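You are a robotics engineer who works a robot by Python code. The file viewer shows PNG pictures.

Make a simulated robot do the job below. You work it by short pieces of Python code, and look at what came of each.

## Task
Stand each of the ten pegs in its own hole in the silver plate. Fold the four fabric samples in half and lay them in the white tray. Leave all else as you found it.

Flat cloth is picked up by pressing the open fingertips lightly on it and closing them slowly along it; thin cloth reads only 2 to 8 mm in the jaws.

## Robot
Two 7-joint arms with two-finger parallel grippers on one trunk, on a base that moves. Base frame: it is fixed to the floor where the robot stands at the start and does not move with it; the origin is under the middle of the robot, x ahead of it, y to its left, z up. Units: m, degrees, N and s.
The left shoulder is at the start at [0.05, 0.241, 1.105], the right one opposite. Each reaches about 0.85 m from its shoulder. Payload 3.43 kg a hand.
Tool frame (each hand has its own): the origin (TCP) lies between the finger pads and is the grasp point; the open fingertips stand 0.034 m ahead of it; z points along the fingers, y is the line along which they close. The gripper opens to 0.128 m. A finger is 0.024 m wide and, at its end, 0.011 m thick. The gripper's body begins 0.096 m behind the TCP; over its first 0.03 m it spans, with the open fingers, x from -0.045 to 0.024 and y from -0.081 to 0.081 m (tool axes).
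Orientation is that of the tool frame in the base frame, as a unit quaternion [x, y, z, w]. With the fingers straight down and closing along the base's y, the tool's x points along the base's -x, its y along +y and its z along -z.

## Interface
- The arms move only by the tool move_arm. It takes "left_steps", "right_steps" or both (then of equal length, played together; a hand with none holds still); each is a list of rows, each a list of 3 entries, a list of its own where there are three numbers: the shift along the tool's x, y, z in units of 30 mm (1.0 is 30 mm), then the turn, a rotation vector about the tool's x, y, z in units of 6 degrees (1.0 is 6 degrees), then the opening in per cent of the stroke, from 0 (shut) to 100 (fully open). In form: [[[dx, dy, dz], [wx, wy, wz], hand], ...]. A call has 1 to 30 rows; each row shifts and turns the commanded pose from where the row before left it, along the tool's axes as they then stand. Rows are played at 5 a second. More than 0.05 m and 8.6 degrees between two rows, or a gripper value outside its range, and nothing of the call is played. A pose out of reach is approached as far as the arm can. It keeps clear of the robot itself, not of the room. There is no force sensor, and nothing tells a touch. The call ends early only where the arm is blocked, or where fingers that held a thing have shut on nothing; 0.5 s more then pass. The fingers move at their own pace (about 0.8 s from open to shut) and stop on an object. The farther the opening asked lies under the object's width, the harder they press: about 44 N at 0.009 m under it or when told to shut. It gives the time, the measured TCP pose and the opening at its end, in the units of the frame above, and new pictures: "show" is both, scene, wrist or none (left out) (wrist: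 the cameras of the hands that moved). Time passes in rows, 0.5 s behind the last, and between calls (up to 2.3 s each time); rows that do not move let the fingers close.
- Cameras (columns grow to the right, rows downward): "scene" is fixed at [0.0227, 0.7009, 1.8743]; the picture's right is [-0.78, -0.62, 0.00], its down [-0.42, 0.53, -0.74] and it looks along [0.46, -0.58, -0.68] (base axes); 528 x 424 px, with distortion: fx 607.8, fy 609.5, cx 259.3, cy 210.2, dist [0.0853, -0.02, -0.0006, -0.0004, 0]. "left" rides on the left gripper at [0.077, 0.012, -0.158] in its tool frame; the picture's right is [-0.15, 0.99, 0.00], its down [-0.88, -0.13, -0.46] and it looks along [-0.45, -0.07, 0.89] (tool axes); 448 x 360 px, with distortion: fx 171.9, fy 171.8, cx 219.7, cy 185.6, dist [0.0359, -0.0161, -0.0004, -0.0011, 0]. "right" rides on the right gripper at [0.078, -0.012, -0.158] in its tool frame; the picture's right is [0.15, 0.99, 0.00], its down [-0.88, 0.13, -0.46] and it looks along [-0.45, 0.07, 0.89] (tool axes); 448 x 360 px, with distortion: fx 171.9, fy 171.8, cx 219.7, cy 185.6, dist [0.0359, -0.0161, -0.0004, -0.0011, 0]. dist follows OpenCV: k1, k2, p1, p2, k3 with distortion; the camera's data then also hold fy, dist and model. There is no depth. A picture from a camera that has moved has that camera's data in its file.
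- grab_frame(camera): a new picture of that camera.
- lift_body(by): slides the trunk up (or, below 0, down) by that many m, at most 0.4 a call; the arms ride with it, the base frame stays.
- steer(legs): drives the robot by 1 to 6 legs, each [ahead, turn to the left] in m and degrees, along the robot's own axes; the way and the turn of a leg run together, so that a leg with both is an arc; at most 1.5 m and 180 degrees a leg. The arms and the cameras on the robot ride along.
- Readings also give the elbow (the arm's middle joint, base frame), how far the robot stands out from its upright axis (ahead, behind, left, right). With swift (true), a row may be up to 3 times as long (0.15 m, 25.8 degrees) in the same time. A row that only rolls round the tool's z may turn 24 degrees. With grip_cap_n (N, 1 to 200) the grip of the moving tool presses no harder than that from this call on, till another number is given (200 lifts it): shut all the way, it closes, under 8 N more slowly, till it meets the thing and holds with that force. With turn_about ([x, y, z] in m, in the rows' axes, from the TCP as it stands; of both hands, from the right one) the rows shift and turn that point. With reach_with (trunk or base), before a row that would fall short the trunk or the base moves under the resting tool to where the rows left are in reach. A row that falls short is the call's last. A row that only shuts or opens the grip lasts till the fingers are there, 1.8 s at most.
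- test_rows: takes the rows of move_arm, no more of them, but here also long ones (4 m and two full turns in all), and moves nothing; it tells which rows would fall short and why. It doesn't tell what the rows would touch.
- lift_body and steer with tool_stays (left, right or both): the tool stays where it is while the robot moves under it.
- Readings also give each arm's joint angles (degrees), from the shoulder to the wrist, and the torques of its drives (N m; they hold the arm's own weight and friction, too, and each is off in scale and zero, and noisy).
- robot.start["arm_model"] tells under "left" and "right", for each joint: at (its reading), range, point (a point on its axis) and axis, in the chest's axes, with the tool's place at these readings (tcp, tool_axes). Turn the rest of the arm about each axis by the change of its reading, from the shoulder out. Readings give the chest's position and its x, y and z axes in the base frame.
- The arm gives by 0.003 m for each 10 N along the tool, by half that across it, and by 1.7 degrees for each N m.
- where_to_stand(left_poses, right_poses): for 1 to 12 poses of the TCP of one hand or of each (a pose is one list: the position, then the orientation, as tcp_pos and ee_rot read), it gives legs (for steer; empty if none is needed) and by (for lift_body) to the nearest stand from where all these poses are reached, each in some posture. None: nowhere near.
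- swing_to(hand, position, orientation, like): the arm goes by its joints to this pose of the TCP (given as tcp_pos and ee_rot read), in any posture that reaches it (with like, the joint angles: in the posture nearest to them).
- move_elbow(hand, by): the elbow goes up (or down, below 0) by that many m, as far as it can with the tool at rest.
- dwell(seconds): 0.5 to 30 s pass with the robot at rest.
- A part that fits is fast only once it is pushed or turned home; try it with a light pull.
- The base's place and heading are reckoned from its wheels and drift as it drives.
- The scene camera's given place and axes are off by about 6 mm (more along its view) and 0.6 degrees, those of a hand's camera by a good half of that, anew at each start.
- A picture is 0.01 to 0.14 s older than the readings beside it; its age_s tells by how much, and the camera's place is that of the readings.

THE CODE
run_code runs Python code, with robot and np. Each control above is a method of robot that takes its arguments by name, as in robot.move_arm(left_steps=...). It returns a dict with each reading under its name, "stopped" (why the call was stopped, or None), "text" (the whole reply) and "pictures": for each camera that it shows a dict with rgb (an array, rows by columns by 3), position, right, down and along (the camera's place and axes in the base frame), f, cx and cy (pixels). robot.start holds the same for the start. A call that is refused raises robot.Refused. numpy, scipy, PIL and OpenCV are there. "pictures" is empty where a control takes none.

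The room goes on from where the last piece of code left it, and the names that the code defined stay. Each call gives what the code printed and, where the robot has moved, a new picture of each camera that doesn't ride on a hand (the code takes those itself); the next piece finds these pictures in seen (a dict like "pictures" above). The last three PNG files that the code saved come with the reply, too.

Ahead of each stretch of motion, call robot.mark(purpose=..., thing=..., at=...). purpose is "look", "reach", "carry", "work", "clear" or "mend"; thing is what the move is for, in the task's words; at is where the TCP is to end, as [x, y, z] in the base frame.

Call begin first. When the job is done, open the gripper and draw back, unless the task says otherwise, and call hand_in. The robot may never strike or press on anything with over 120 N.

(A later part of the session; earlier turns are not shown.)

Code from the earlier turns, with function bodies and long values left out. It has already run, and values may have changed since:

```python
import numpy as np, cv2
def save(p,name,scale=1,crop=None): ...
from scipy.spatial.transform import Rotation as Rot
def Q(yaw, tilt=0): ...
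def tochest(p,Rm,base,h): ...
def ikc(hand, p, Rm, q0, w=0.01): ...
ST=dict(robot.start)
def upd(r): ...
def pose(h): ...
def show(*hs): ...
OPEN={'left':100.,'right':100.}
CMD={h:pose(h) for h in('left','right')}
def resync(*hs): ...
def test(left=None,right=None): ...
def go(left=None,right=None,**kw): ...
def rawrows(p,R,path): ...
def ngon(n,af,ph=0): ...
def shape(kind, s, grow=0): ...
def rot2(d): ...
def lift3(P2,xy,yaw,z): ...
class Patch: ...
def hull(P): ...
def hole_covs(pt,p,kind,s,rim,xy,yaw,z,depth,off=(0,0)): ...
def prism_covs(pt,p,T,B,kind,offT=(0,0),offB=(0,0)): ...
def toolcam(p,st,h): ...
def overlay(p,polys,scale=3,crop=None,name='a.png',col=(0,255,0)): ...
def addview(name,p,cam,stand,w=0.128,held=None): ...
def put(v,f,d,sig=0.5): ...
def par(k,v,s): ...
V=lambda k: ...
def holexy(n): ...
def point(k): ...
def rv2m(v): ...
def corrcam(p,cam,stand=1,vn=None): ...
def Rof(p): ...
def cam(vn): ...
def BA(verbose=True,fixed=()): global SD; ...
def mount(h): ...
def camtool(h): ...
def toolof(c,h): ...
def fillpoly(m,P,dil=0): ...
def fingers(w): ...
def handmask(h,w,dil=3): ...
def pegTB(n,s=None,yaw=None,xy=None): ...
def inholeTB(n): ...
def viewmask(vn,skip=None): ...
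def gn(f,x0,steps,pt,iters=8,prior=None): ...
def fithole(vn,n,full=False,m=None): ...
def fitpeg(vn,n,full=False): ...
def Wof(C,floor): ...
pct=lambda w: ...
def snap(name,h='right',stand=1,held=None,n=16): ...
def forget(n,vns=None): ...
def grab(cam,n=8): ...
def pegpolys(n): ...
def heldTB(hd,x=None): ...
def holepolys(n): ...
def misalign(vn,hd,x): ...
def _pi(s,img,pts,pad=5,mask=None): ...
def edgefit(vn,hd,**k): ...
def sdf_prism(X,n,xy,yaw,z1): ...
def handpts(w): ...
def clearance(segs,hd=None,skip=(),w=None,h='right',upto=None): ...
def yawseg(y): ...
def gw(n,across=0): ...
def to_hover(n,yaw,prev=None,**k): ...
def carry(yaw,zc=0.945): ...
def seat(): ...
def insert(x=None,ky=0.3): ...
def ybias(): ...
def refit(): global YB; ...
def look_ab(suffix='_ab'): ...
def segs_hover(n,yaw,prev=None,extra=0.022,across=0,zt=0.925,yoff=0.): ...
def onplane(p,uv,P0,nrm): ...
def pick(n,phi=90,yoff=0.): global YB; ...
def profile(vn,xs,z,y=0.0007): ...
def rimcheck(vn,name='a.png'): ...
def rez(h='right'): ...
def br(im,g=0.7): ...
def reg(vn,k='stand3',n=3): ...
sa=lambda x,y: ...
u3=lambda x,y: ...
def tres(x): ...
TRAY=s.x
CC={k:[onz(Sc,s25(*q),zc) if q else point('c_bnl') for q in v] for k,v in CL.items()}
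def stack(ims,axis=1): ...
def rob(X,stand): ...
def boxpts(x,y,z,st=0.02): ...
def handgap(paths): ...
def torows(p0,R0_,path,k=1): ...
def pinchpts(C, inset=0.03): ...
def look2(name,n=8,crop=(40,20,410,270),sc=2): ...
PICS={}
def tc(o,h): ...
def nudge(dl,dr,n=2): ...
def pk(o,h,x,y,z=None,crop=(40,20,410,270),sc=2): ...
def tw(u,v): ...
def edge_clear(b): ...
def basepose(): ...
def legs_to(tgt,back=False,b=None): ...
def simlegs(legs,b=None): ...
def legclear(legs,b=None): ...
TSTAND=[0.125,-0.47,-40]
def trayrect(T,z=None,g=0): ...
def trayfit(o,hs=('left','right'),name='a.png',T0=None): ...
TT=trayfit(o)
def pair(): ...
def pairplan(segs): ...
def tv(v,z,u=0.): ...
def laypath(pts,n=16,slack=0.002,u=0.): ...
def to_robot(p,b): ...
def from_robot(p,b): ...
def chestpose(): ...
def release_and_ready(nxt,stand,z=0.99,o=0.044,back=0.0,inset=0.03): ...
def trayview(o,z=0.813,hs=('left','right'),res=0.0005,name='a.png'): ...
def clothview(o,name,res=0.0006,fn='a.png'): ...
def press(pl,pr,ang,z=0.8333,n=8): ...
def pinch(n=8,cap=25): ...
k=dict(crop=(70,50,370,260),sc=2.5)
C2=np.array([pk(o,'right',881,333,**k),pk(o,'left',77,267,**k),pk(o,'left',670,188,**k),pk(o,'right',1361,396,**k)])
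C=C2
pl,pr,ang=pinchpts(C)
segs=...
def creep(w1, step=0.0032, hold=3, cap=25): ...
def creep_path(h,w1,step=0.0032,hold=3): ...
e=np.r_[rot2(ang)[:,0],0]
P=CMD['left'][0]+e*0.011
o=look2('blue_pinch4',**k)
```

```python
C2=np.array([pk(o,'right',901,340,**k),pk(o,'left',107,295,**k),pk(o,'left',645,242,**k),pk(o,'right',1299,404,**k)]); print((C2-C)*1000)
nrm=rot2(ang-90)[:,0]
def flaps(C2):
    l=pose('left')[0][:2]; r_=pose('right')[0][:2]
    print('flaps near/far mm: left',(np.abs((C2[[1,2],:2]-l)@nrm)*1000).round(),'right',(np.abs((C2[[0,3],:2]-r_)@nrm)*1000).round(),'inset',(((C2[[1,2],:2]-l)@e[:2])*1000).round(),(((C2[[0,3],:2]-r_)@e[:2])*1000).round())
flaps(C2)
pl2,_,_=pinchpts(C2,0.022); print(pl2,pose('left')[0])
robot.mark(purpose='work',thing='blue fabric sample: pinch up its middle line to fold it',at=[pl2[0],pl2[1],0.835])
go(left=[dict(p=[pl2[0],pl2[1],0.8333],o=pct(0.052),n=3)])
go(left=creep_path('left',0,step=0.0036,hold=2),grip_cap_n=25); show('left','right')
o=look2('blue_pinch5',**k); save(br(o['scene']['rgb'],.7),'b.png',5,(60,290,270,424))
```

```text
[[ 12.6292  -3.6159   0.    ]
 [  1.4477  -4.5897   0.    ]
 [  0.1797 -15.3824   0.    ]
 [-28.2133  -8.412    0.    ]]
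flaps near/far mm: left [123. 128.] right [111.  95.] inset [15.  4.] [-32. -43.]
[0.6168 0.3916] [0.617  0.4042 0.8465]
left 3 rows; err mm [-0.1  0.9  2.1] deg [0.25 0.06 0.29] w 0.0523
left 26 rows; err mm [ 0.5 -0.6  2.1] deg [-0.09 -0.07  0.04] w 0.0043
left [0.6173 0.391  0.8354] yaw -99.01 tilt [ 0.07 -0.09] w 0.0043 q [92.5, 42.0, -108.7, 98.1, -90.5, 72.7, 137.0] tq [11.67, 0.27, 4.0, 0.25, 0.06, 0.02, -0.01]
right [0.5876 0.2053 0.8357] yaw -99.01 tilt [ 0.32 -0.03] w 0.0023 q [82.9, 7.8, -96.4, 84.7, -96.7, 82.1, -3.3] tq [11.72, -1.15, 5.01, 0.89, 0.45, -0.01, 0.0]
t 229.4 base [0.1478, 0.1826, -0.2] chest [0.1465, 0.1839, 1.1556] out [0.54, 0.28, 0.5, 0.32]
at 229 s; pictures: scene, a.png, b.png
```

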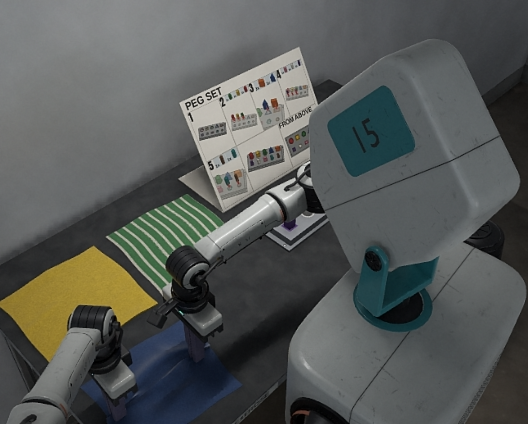

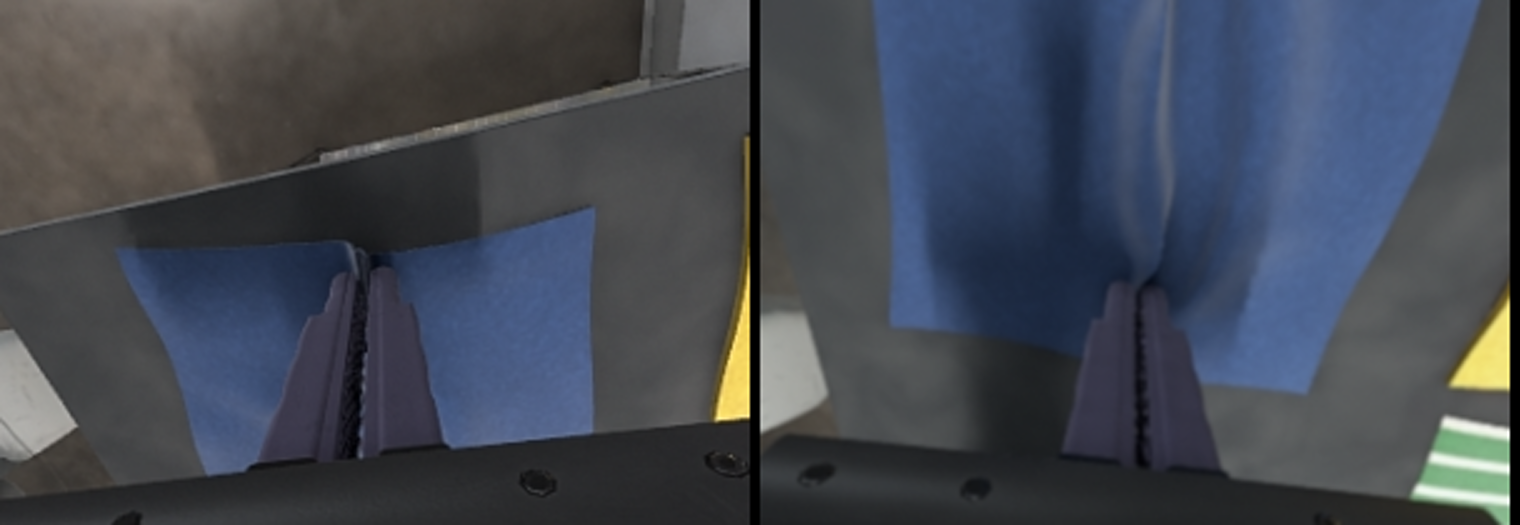

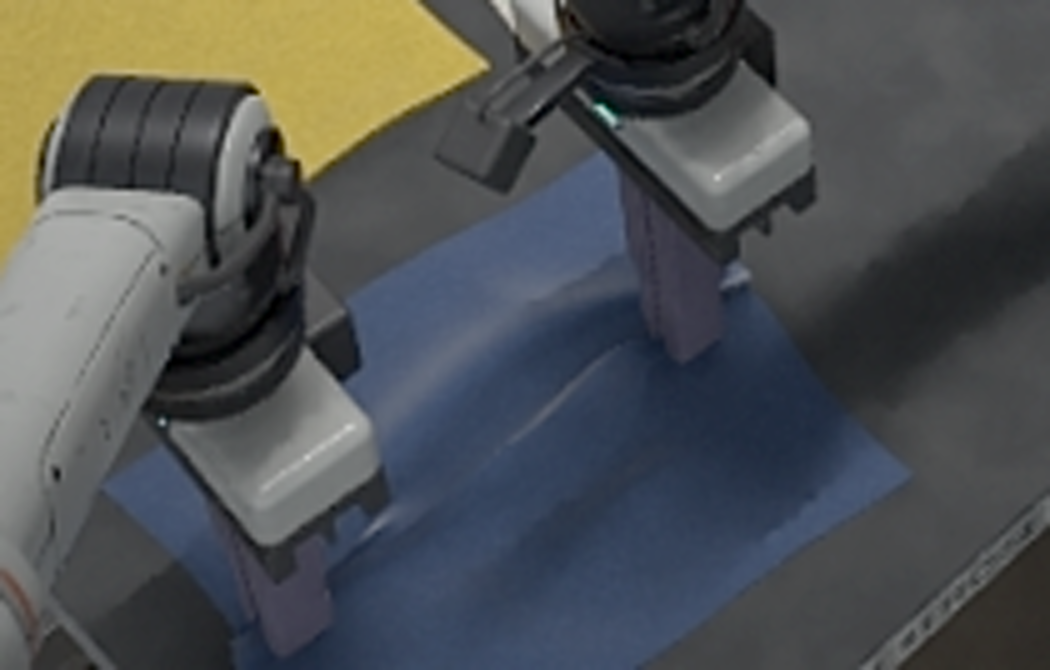

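```python
C2=np.array([pk(o,'right',891,325,**k),pk(o,'left',116,248,**k),pk(o,'left',595,207,**k),pk(o,'right',1308,393,**k)]); flaps(C2)
def lift(name,z=1.02,slack=0.002):
    c,a=pair(); e=np.r_[rot2(a)[:,0],0]
    robot.mark(purpose='work',thing=name+' fabric sample: lift it by its middle line so it folds in half',at=[c[0],c[1],z])
    segs=[[dict(p=np.r_[(CMD[h][0]-sg*e*slack/2)[:2],z],n=14)] for h,sg in(('left',1),('right',-1))]
    assert test(*segs)['text'].startswith('every'); go(*segs); show('left','right')
lift('blue')
o=look2('blue_up',crop=(100,60,340,240),sc=3); save(br(o['scene']['rgb'],.7),'b.png',5,(60,250,270,424))
```

```text
flaps near/far mm: left [101.  99.] right [114.  98.] inset [38. 26.] [-24. -36.]
14 rows; every row is in reach
left 14 rows; err mm [-0.2  0.3  0.7] deg [-0.16  0.01  0.04] w 0.0043
right 14 rows; err mm [-0.   0.3  0.6] deg [-0.16  0.01  0.04] w 0.0023
left [0.6165 0.3909 1.0207] yaw -99.01 tilt [-0.01 -0.16] w 0.0043 q [110.8, 42.8, -99.4, 97.2, -74.3, 92.9, 134.6] tq [13.02, -0.59, 5.84, -1.84, 0.03, -0.04, 0.01]
right [0.5869 0.2062 1.0206] yaw -99.01 tilt [-0.01 -0.16] w 0.0023 q [99.6, 7.4, -83.3, 83.4, -81.4, 98.9, -3.8] tq [14.12, -0.12, 6.32, -0.98, 0.0, 0.08, -0.05]
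t 232.5 base [0.1478, 0.1826, -0.2] chest [0.1469, 0.1841, 1.1532] out [0.54, 0.28, 0.5, 0.32]
at 233 s; pictures: scene, a.png, b.png
```

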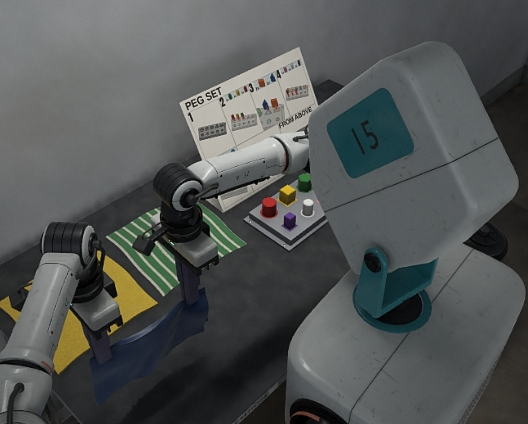

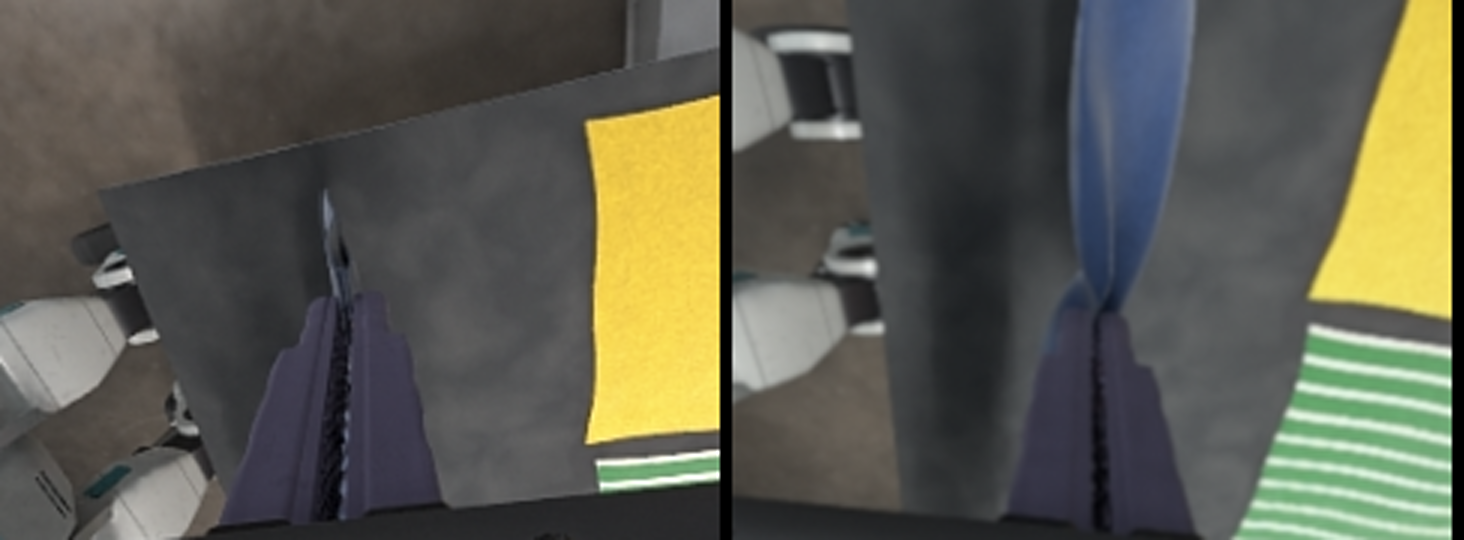

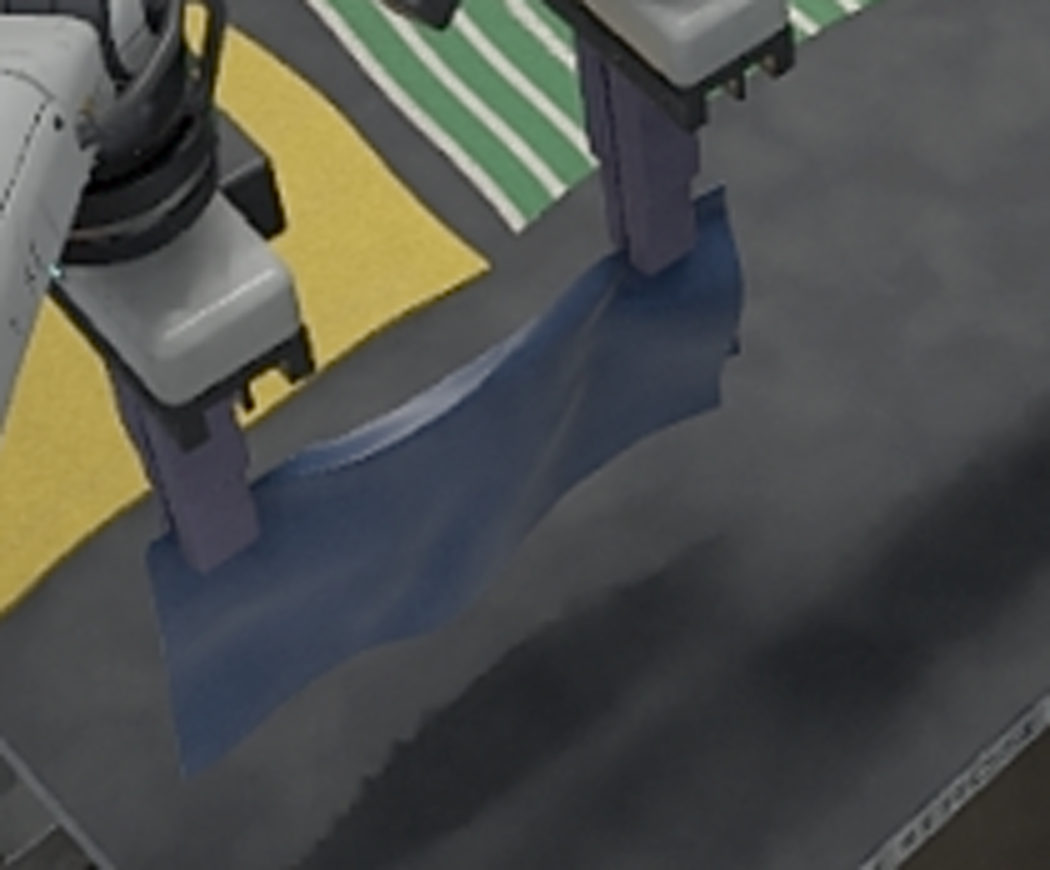

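```python
def to_tray(name):
    global TT
    b=chestpose(); legs=legs_to(TSTAND,b=b); fin,cl=legclear(legs,b); print(legs,fin,cl); assert cl[0]>0.025 and cl[1]>0.03
    robot.mark(purpose='carry',thing='folded '+name+' fabric sample to the white tray',at=[TRAY[0],TRAY[1],0.85])
    upd(robot.steer(legs=legs)); resync('left','right'); show('left','right')
    o=look2(name+'_tray0',crop=(0,0,448,300),sc=1.7); TT=trayfit(o); return o
o=to_tray('blue')
```

```text
[[0, np.float64(-91.9)], [np.float64(0.6545), 0], [0, np.float64(51.9)]] [  0.125  -0.47  -40.052] [0.032 0.126]
left [ 0.6148 -0.6276  1.0204] yaw -138.89 tilt [-0.21 -0.08] w 0.0043 q [110.7, 42.8, -99.3, 97.2, -74.3, 92.9, 134.6] tq [12.6, -0.9, 5.61, -2.15, -0.02, 0.0, 0.04]
right [ 0.4735 -0.7503  1.0202] yaw -138.89 tilt [ 0.04 -0.11] w 0.0023 q [99.6, 7.4, -83.3, 83.5, -81.4, 98.9, -3.8] tq [13.58, 0.58, 6.64, -0.6, 0.0, 0.01, -0.03]
t 243.3 base [0.1257, -0.4852, -39.9] chest [0.1216, -0.4852, 1.1532] out [0.54, 0.28, 0.5, 0.32]
tray in told frame [ 0.5906 -0.7094 -5.873   0.3168  0.1988  0.8517] shift mm [-0.5 -7.8] n {'F': 22, 'N': 11, 'L': 8, 'R': 23} mad 0.8
at 244 s; pictures: scene, a.png
```

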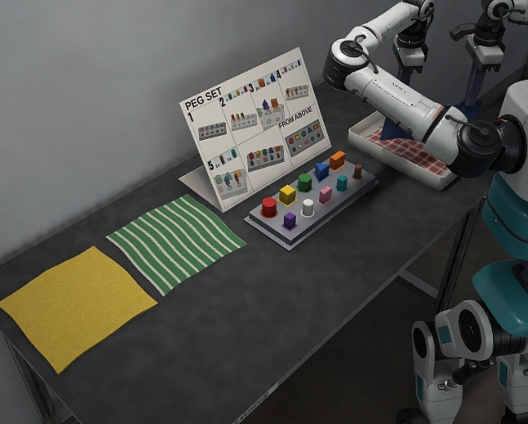

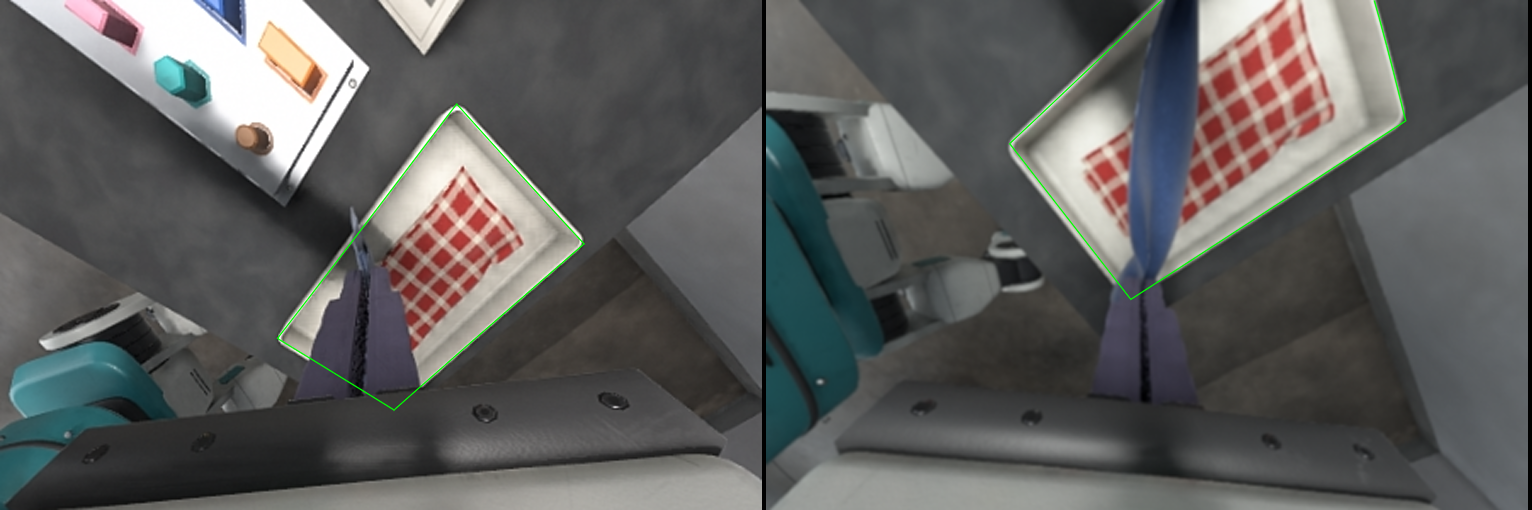

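```python
def hang(v,z=0.975,widen=0.,zc_=1.02,u=0.):
    c,a=pair(); segs=[dict(p=tv(v,zc_,u),dyaw=TT[2]-a,n=12),dict(p=tv(v,z,u),n=5,lap=1)]
    pp=pairplan(segs); n=len(pp[0]); out=[[],[]]
    for i in range(n):
        e=pp[0][i][0]-pp[1][i][0]; e/=np.linalg.norm(e); w=widen/2*min(1,(i+1)/10)
        for j,sg in enumerate((1,-1)): out[j].append((pp[j][i][0]+sg*e*w,pp[j][i][1],pp[j][i][2]))
    assert test(*out)['text'].startswith('every'); go(*out); show('left','right')
hang(-0.066,widen=0.005)
o=look2('blue_tray1',crop=(60,40,380,260),sc=2.3); save(br(o['scene']['rgb'],.75),'b.png',5,(320,40,528,220))
```

```text
16 rows; every row is in reach
left 16 rows; err mm [-0.6  0.7 -0.7] deg [ 0.13 -0.22  0.11] w 0.0043
right 16 rows; err mm [0.1 0.4 0.3] deg [-0.13 -0.04  0.11] w 0.0023
left [ 0.6788 -0.7842  0.9744] yaw 174.38 tilt [0.01 0.23] w 0.0043 q [98.4, 9.3, -97.5, 42.0, -79.9, 92.2, 66.7] tq [17.43, 1.33, 3.08, -1.0, -0.49, -0.36, -0.02]
right [ 0.4884 -0.7648  0.9752] yaw 174.38 tilt [-0.01 -0.23] w 0.0023 q [96.9, 7.2, -88.5, 80.7, -83.8, 93.6, 39.5] tq [14.37, 0.74, 6.17, -0.14, 0.28, 0.41, -0.03]
t 247.7 base [0.1258, -0.4852, -39.9] chest [0.1216, -0.4851, 1.1532] out [0.71, 0.28, 0.34, 0.32]
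at 248 s; pictures: scene, a.png, b.png
```

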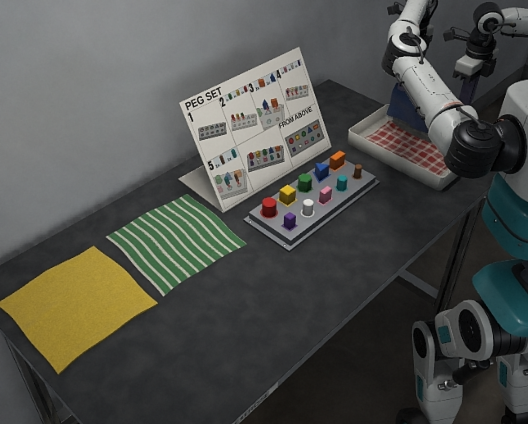

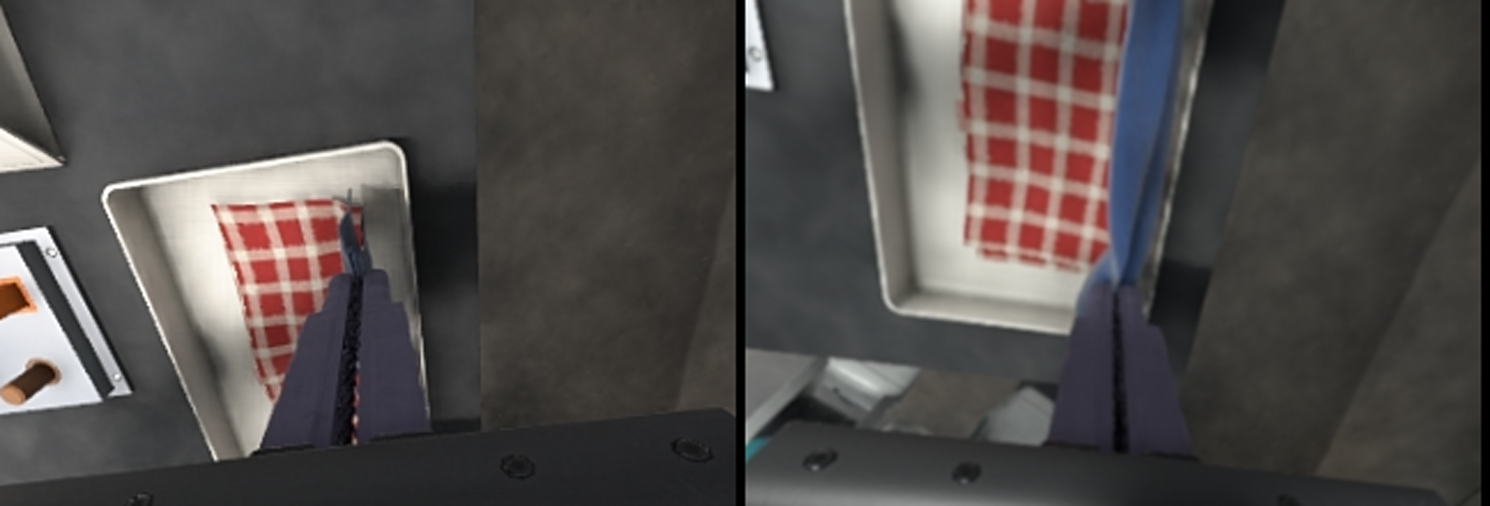

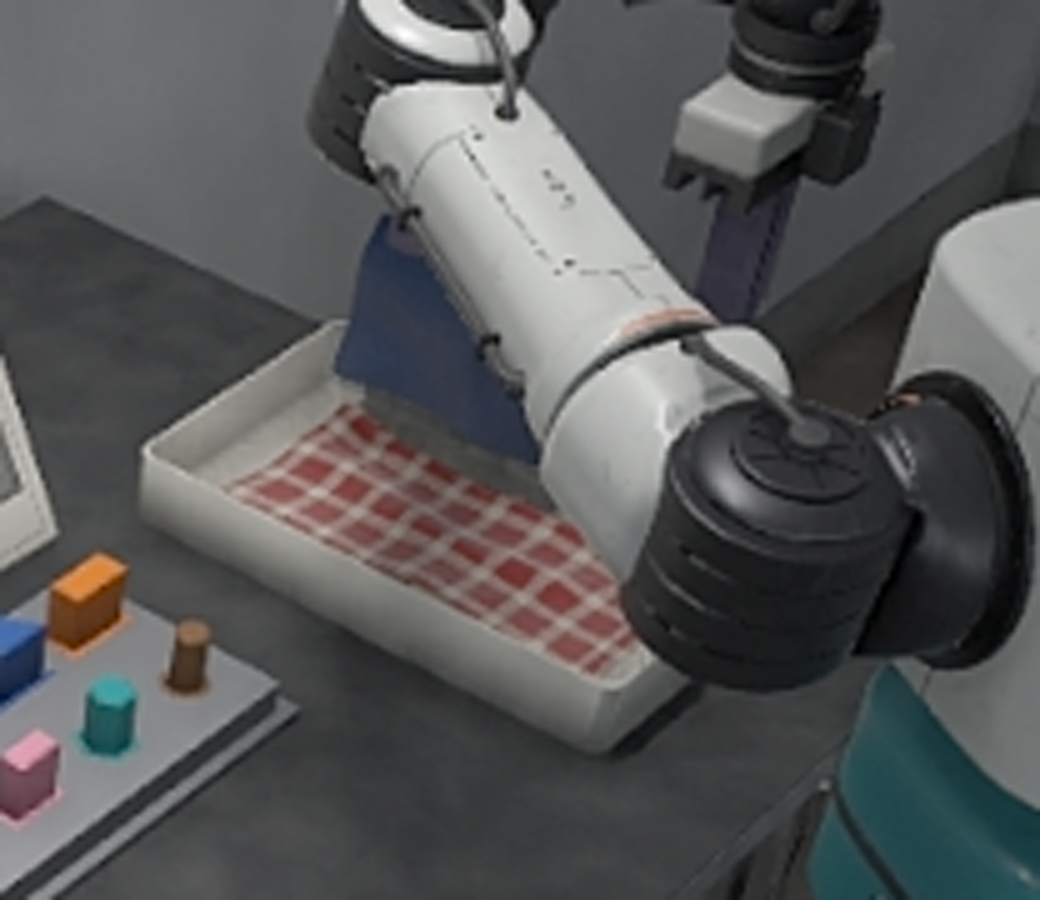

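```python
robot.mark(purpose='carry',thing='folded blue fabric sample: lay it flat in the white tray',at=tv(0.048,0.852).tolist())
pp=laypath([(-0.066,0.975),(-0.060,0.957),(-0.034,0.938),(0.005,0.896),(0.048,0.852)],n=17,slack=0.003); test(*pp); go(*pp); show('left','right')
o=look2('blue_tray2',crop=(60,40,380,260),sc=2.3); save(br(o['scene']['rgb'],.75),'b.png',5,(320,40,528,220))
```

```text
17 rows; every row is in reach
left 17 rows; err mm [-0.4  0.1 -0.2] deg [ 0.12 -0.33 -0.  ] w 0.0043
right 17 rows; err mm [0.  0.7 0.3] deg [-0.23  0.2   0.11] w 0.0023
left [ 0.6892 -0.6712  0.8519] yaw 174.27 tilt [0.13 0.22] w 0.0043 q [89.8, 33.6, -102.1, 74.5, -87.0, 78.4, 74.9] tq [15.37, 0.0, 5.06, -0.85, -0.1, -0.14, -0.05]
right [ 0.5015 -0.6513  0.8522] yaw 174.38 tilt [-0.25 -0.33] w 0.0023 q [85.6, -8.2, -97.1, 76.4, -92.8, 83.0, 50.8] tq [12.62, -1.08, 6.01, 0.01, 0.07, -0.01, 0.01]
t 251.5 base [0.1258, -0.4852, -39.9] chest [0.1216, -0.485, 1.1532] out [0.65, 0.28, 0.46, 0.3]
at 252 s; pictures: scene, a.png, b.png
```

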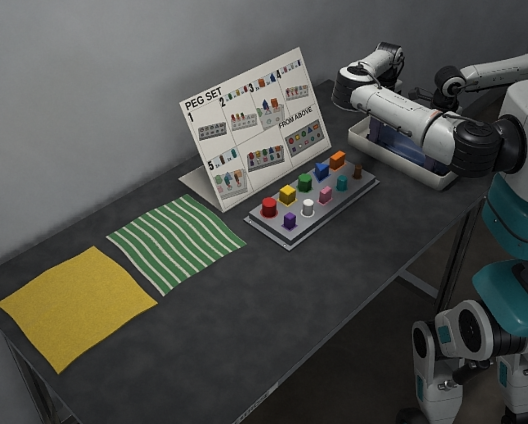

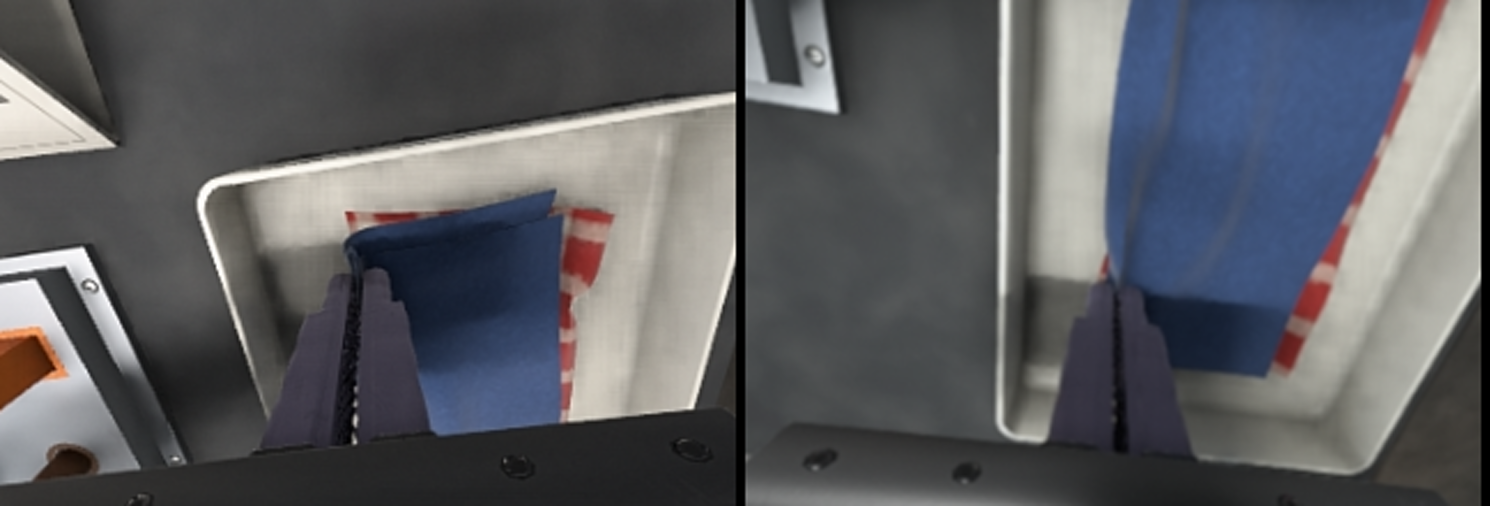

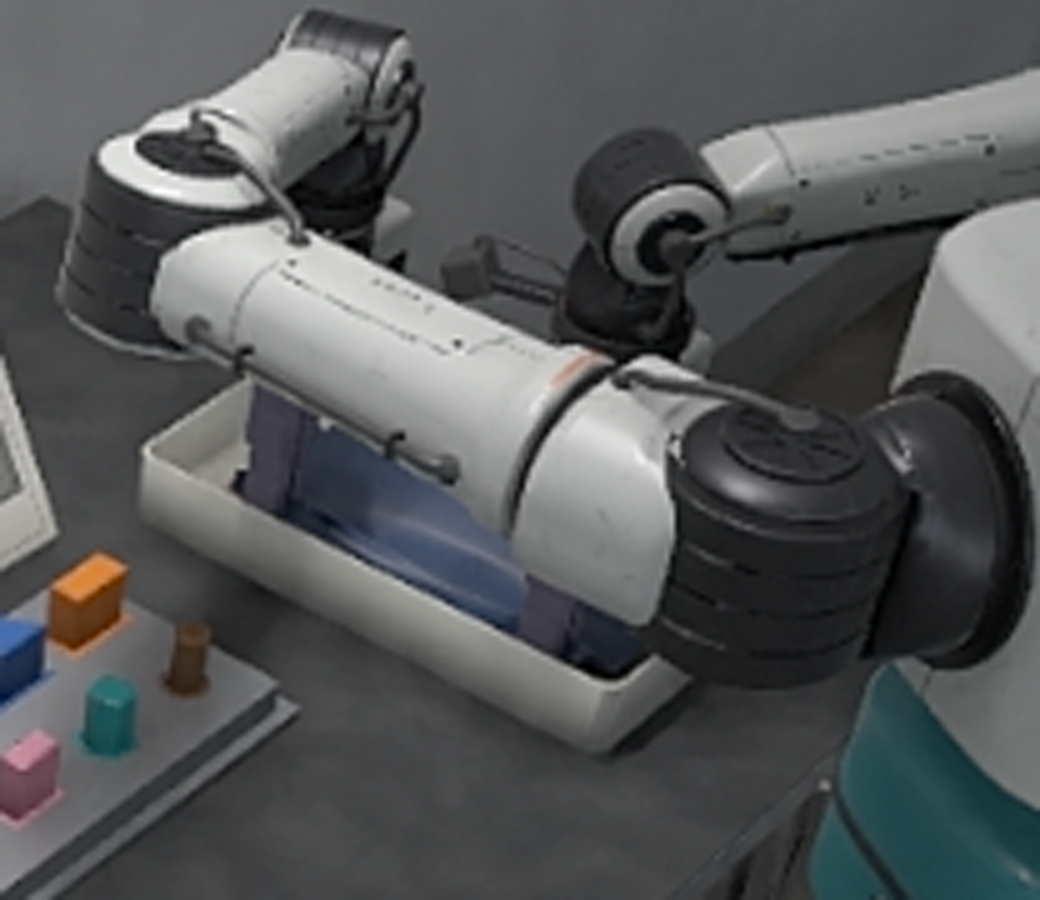

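```python
def edge_clear(b):
    P=np.array([[.06,.17],[.06,-.17],[0,.19],[0,-.19],[-.28,.19],[-.28,-.19]])@rot2(b[2]).T+b[:2]
    d=((0.411+0.0912*P[:,1]-P[:,0])*0.996).min()
    K=np.array([[x,y] for x in np.linspace(-.1,.195,6) for y in(-.22,-.13,.13,.22) if not(abs(y)>.19 and x>.1)]+[[.195,.185],[.195,-.185]])@rot2(b[2]).T+b[:2]
    dl=min(np.linalg.norm(K-l,axis=1).min() for l in([.503,.413],[.388,-.787]))-.018
    return d,dl
GSTAND=[0.265,0.06,-6]
qL=np.array([100,30,-100,70,-80,85,130.]); qR=np.array([90,20,-90,70,-90,85,-40.])
for nm,st in(('green',GSTAND),('yellow',[0.295,0.17,5])):
    pl,pr,ang=pinchpts(CC[nm]); print(nm,pl,pr,ang,np.round(edge_clear(np.array(st)),3))
    for z in(0.835,1.02):
        for h,p,q0_ in(('left',pl,qL),('right',pr,qR)):
            q,e,a=ikc(h,*tochest(np.r_[p,z],Q(ang-180).as_matrix(),st,1.153),q0_); print('    ',h,z,q.round(0),round(e,4))
robot.mark(purpose='clear',thing='blue fabric sample',at=tv(0.048,0.99).tolist())
release_and_ready('green',GSTAND,o=0.056,back=0.10)
o=look2('blue_done',crop=(0,0,448,300),sc=1.7); trayview(o,z=0.818,name='b.png')
```

```text
green [0.8725 0.0888] [ 0.8432 -0.0976] 81.08291725032599 [0.089 0.173]
     left 0.835 [ 84.   8. -96.  46. -89.  81. 126.] 0.0
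     right 0.835 [ 85.  10. -97.  52. -89.  80. -46.] 0.0
     left 1.02 [ 106.    6. -104.   44.  -71.   93.  124.] 0.0
     right 1.02 [ 106.    9. -103.   50.  -71.   93.  -48.] 0.0
yellow [0.8927 0.365 ] [0.8779 0.1791] 85.43361688279663 [0.042 0.033]
     left 0.835 [ 84.  13. -96.  46. -89.  81. 114.] 0.0
     right 0.835 [ 84.   3. -97.  48. -90.  81. -35.] 0.0
     left 1.02 [ 105.   11. -103.   44.  -72.   94.  112.] 0.0
     right 1.02 [ 106.    2. -102.   46.  -71.   93.  -37.] 0.0
left 1 rows; err mm [-0.3  0.  -0.2] deg [ 0.12 -0.33  0.11] w 0.0222
right 1 rows; err mm [-0.1  0.6  0.3] deg [-0.23  0.2   0.11] w 0.0226
15 rows; every row is in reach
left 15 rows; err mm [-0.5  0.1 -0.1] deg [-0.09 -0.04 -0.13] w 0.0562
right 15 rows; err mm [-0.3  0.  -0.1] deg [ 0.25 -0.01 -0.13] w 0.0566
left [ 0.5647 -0.7356  0.99  ] yaw -132.82 tilt [-0.16 -0.2 ] w 0.0562 q [103.9, 23.0, -98.0, 84.4, -76.9, 88.7, 147.5] tq [14.06, -0.09, 6.07, -1.41, 0.03, -0.06, -0.02]
right [ 0.4363 -0.8744  0.9898] yaw -132.82 tilt [0.06 0.15] w 0.0566 q [95.8, 24.9, -86.3, 87.4, -84.8, 96.3, -24.2] tq [14.96, 0.09, 6.43, -0.44, 0.04, 0.03, 0.0]
t 256.0 base [0.1258, -0.4852, -39.9] chest [0.1216, -0.4851, 1.1597] out [0.57, 0.28, 0.41, 0.42]
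at 256 s; pictures: scene, a.png, b.png
```

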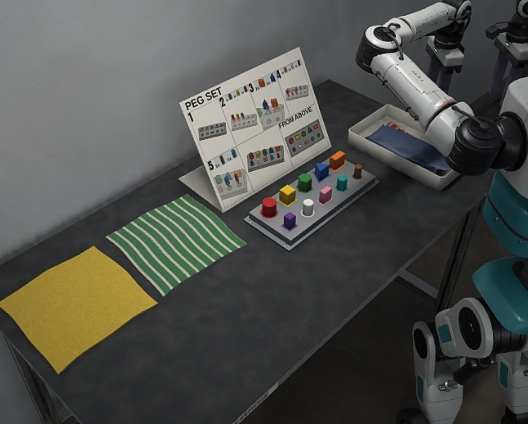

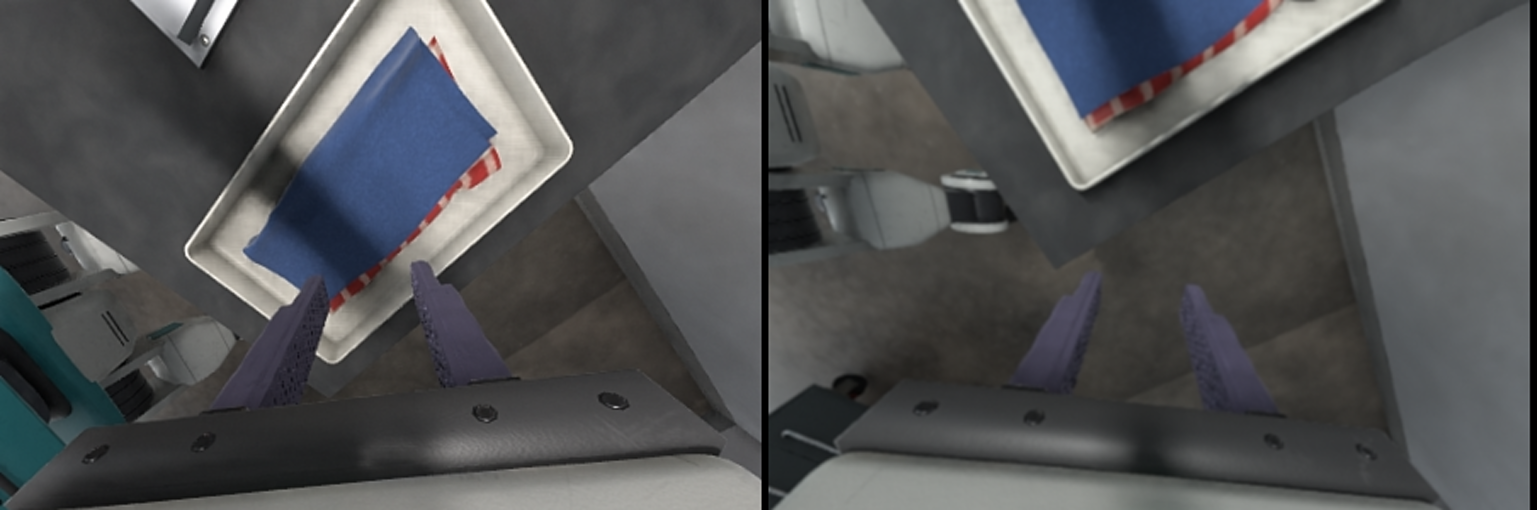

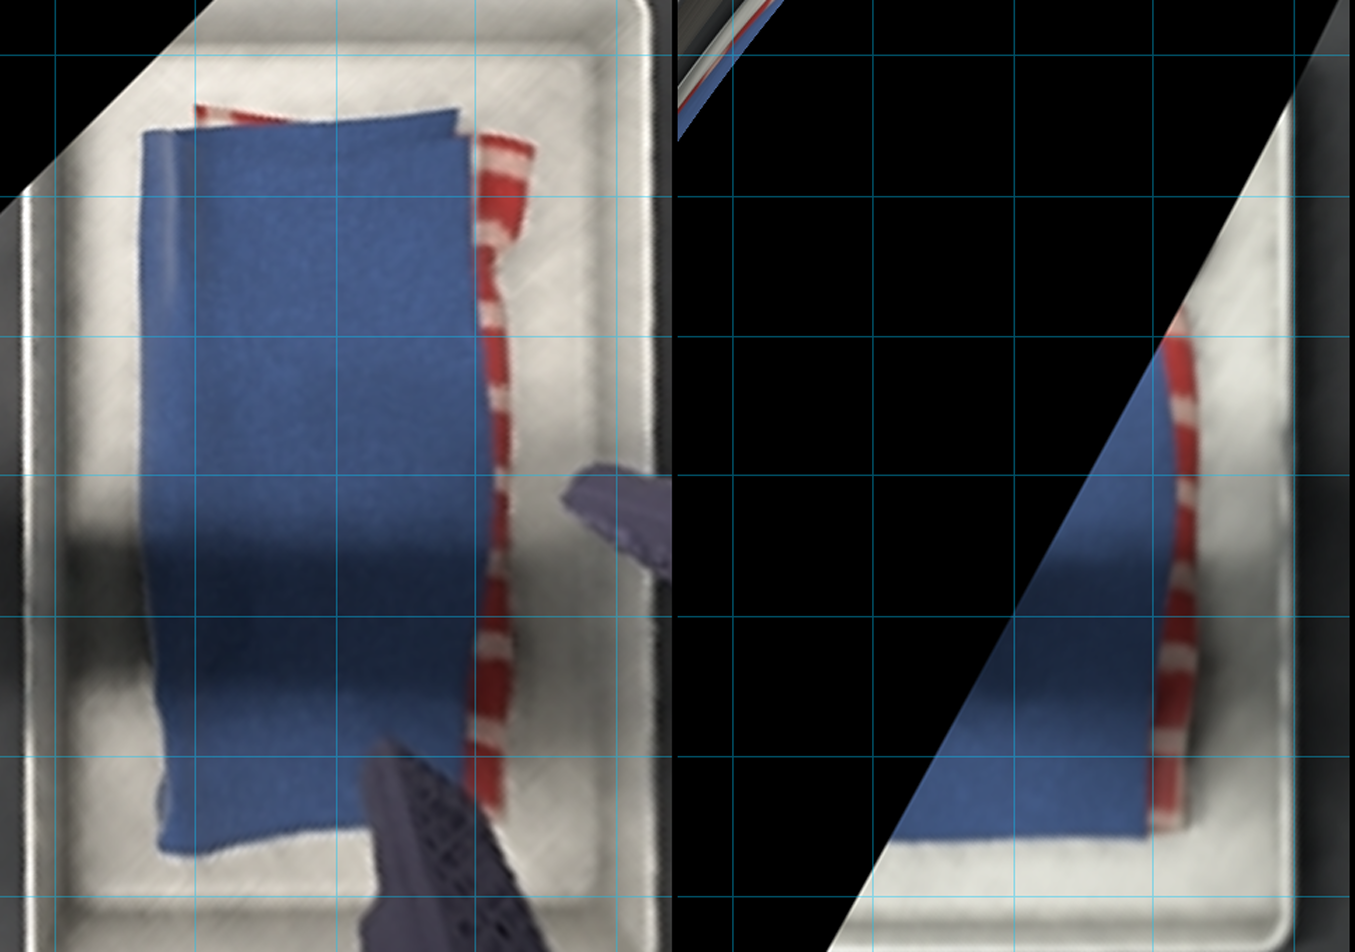

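```python
o=look2('blue_done',n=24)
save(br(o['left']['rgb'],.7),'a.png',9,(125,90,245,200))
save(br(o['scene']['rgb'],.6),'b.png',10,(355,110,465,190))
save(br(PICS['blue_tray1']['right']['rgb'],.7),'c.png',8,(170,90,280,220))
```

```text
at 256 s; pictures: a.png, b.png, c.png
```

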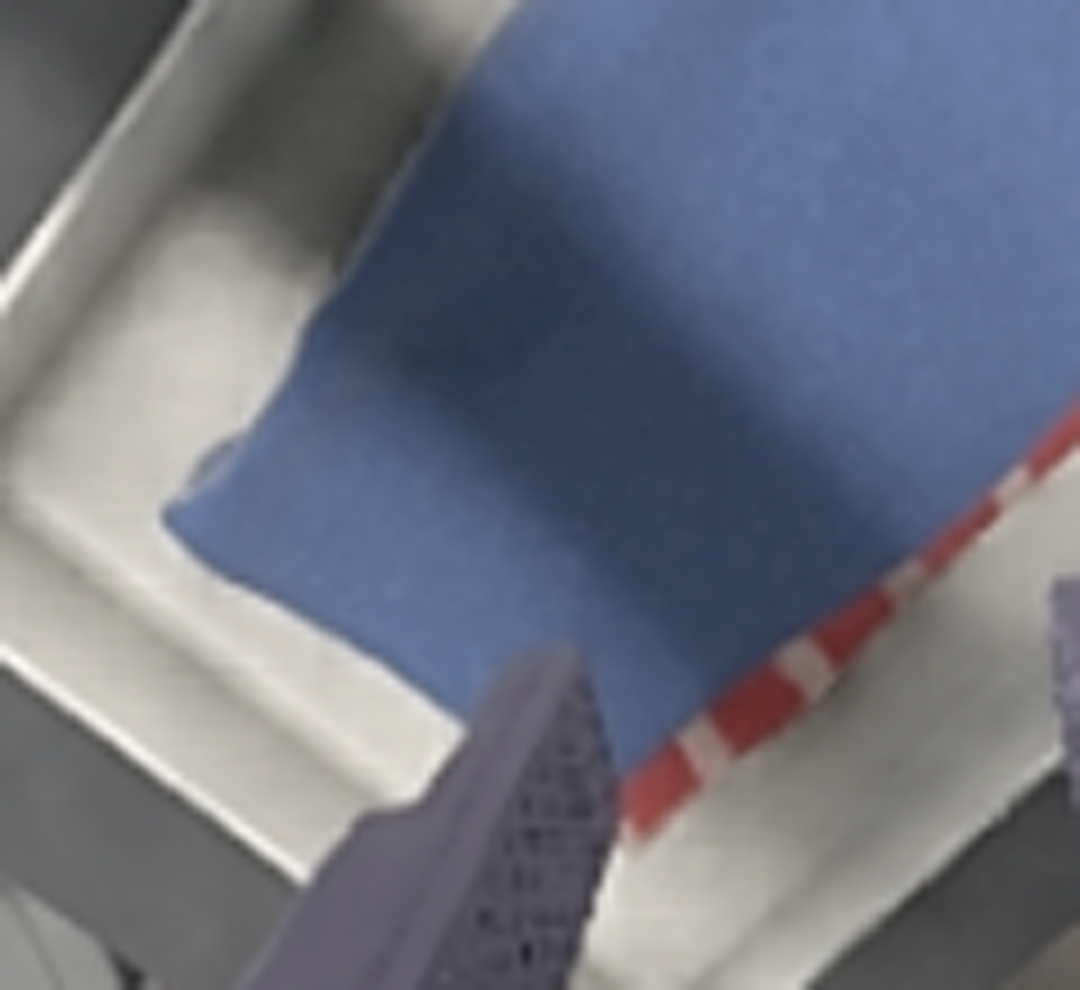

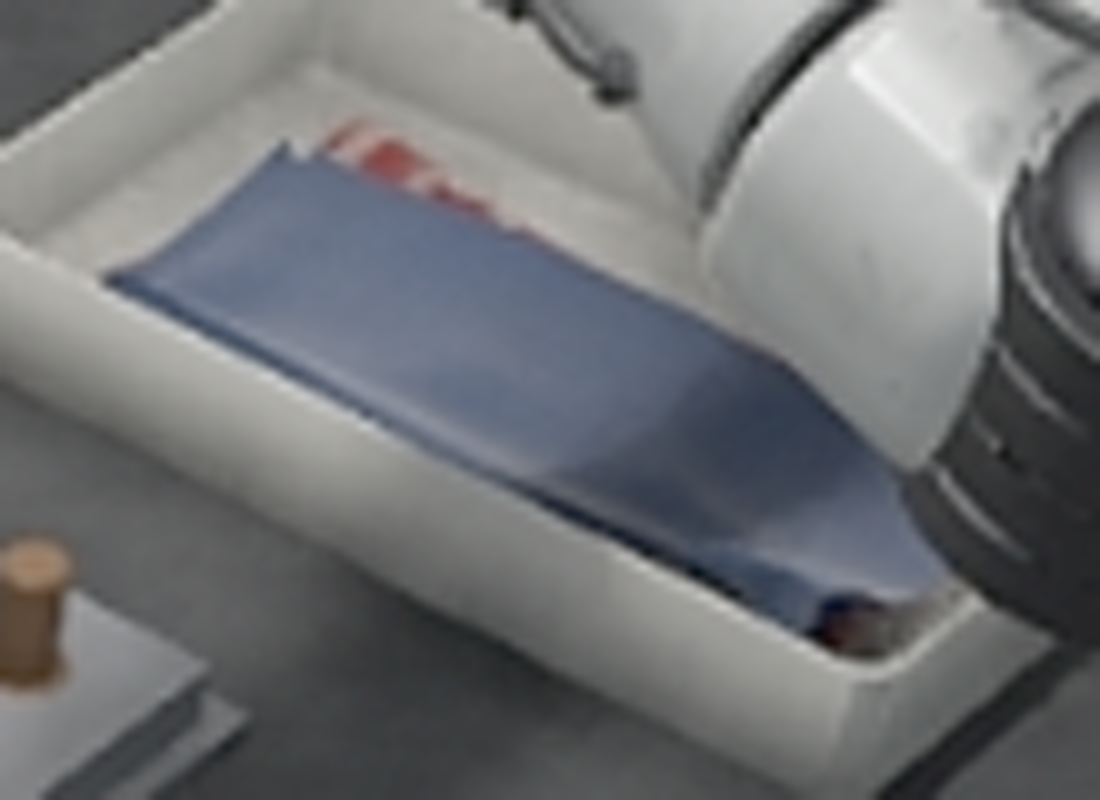

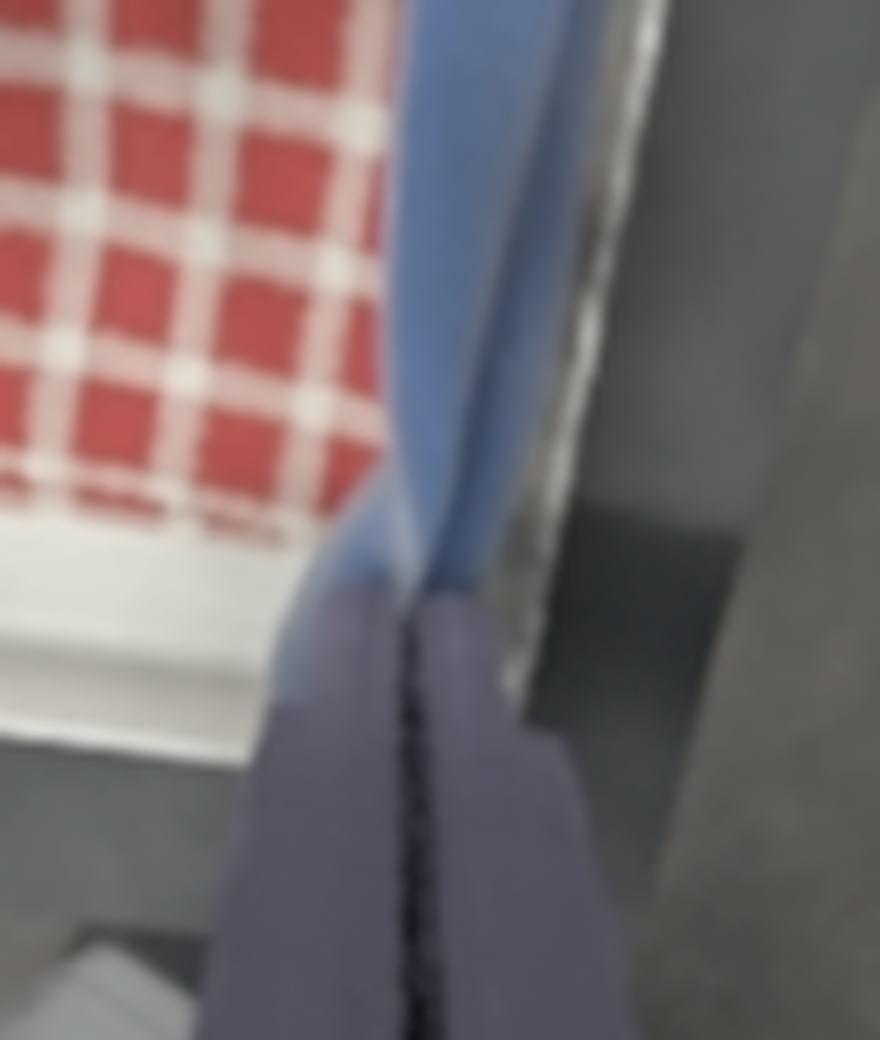

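```python
print(chestpose(), ST['robot x, y, heading'], ST['stands out'], ST['chest position'])
```

```text
[  0.1216  -0.4851 -39.9171] [0.1258, -0.4852, -39.9] [0.57, 0.28, 0.41, 0.42] [0.1216, -0.4851, 1.1597]
at 256 s; pictures: none, as the robot has not moved
```

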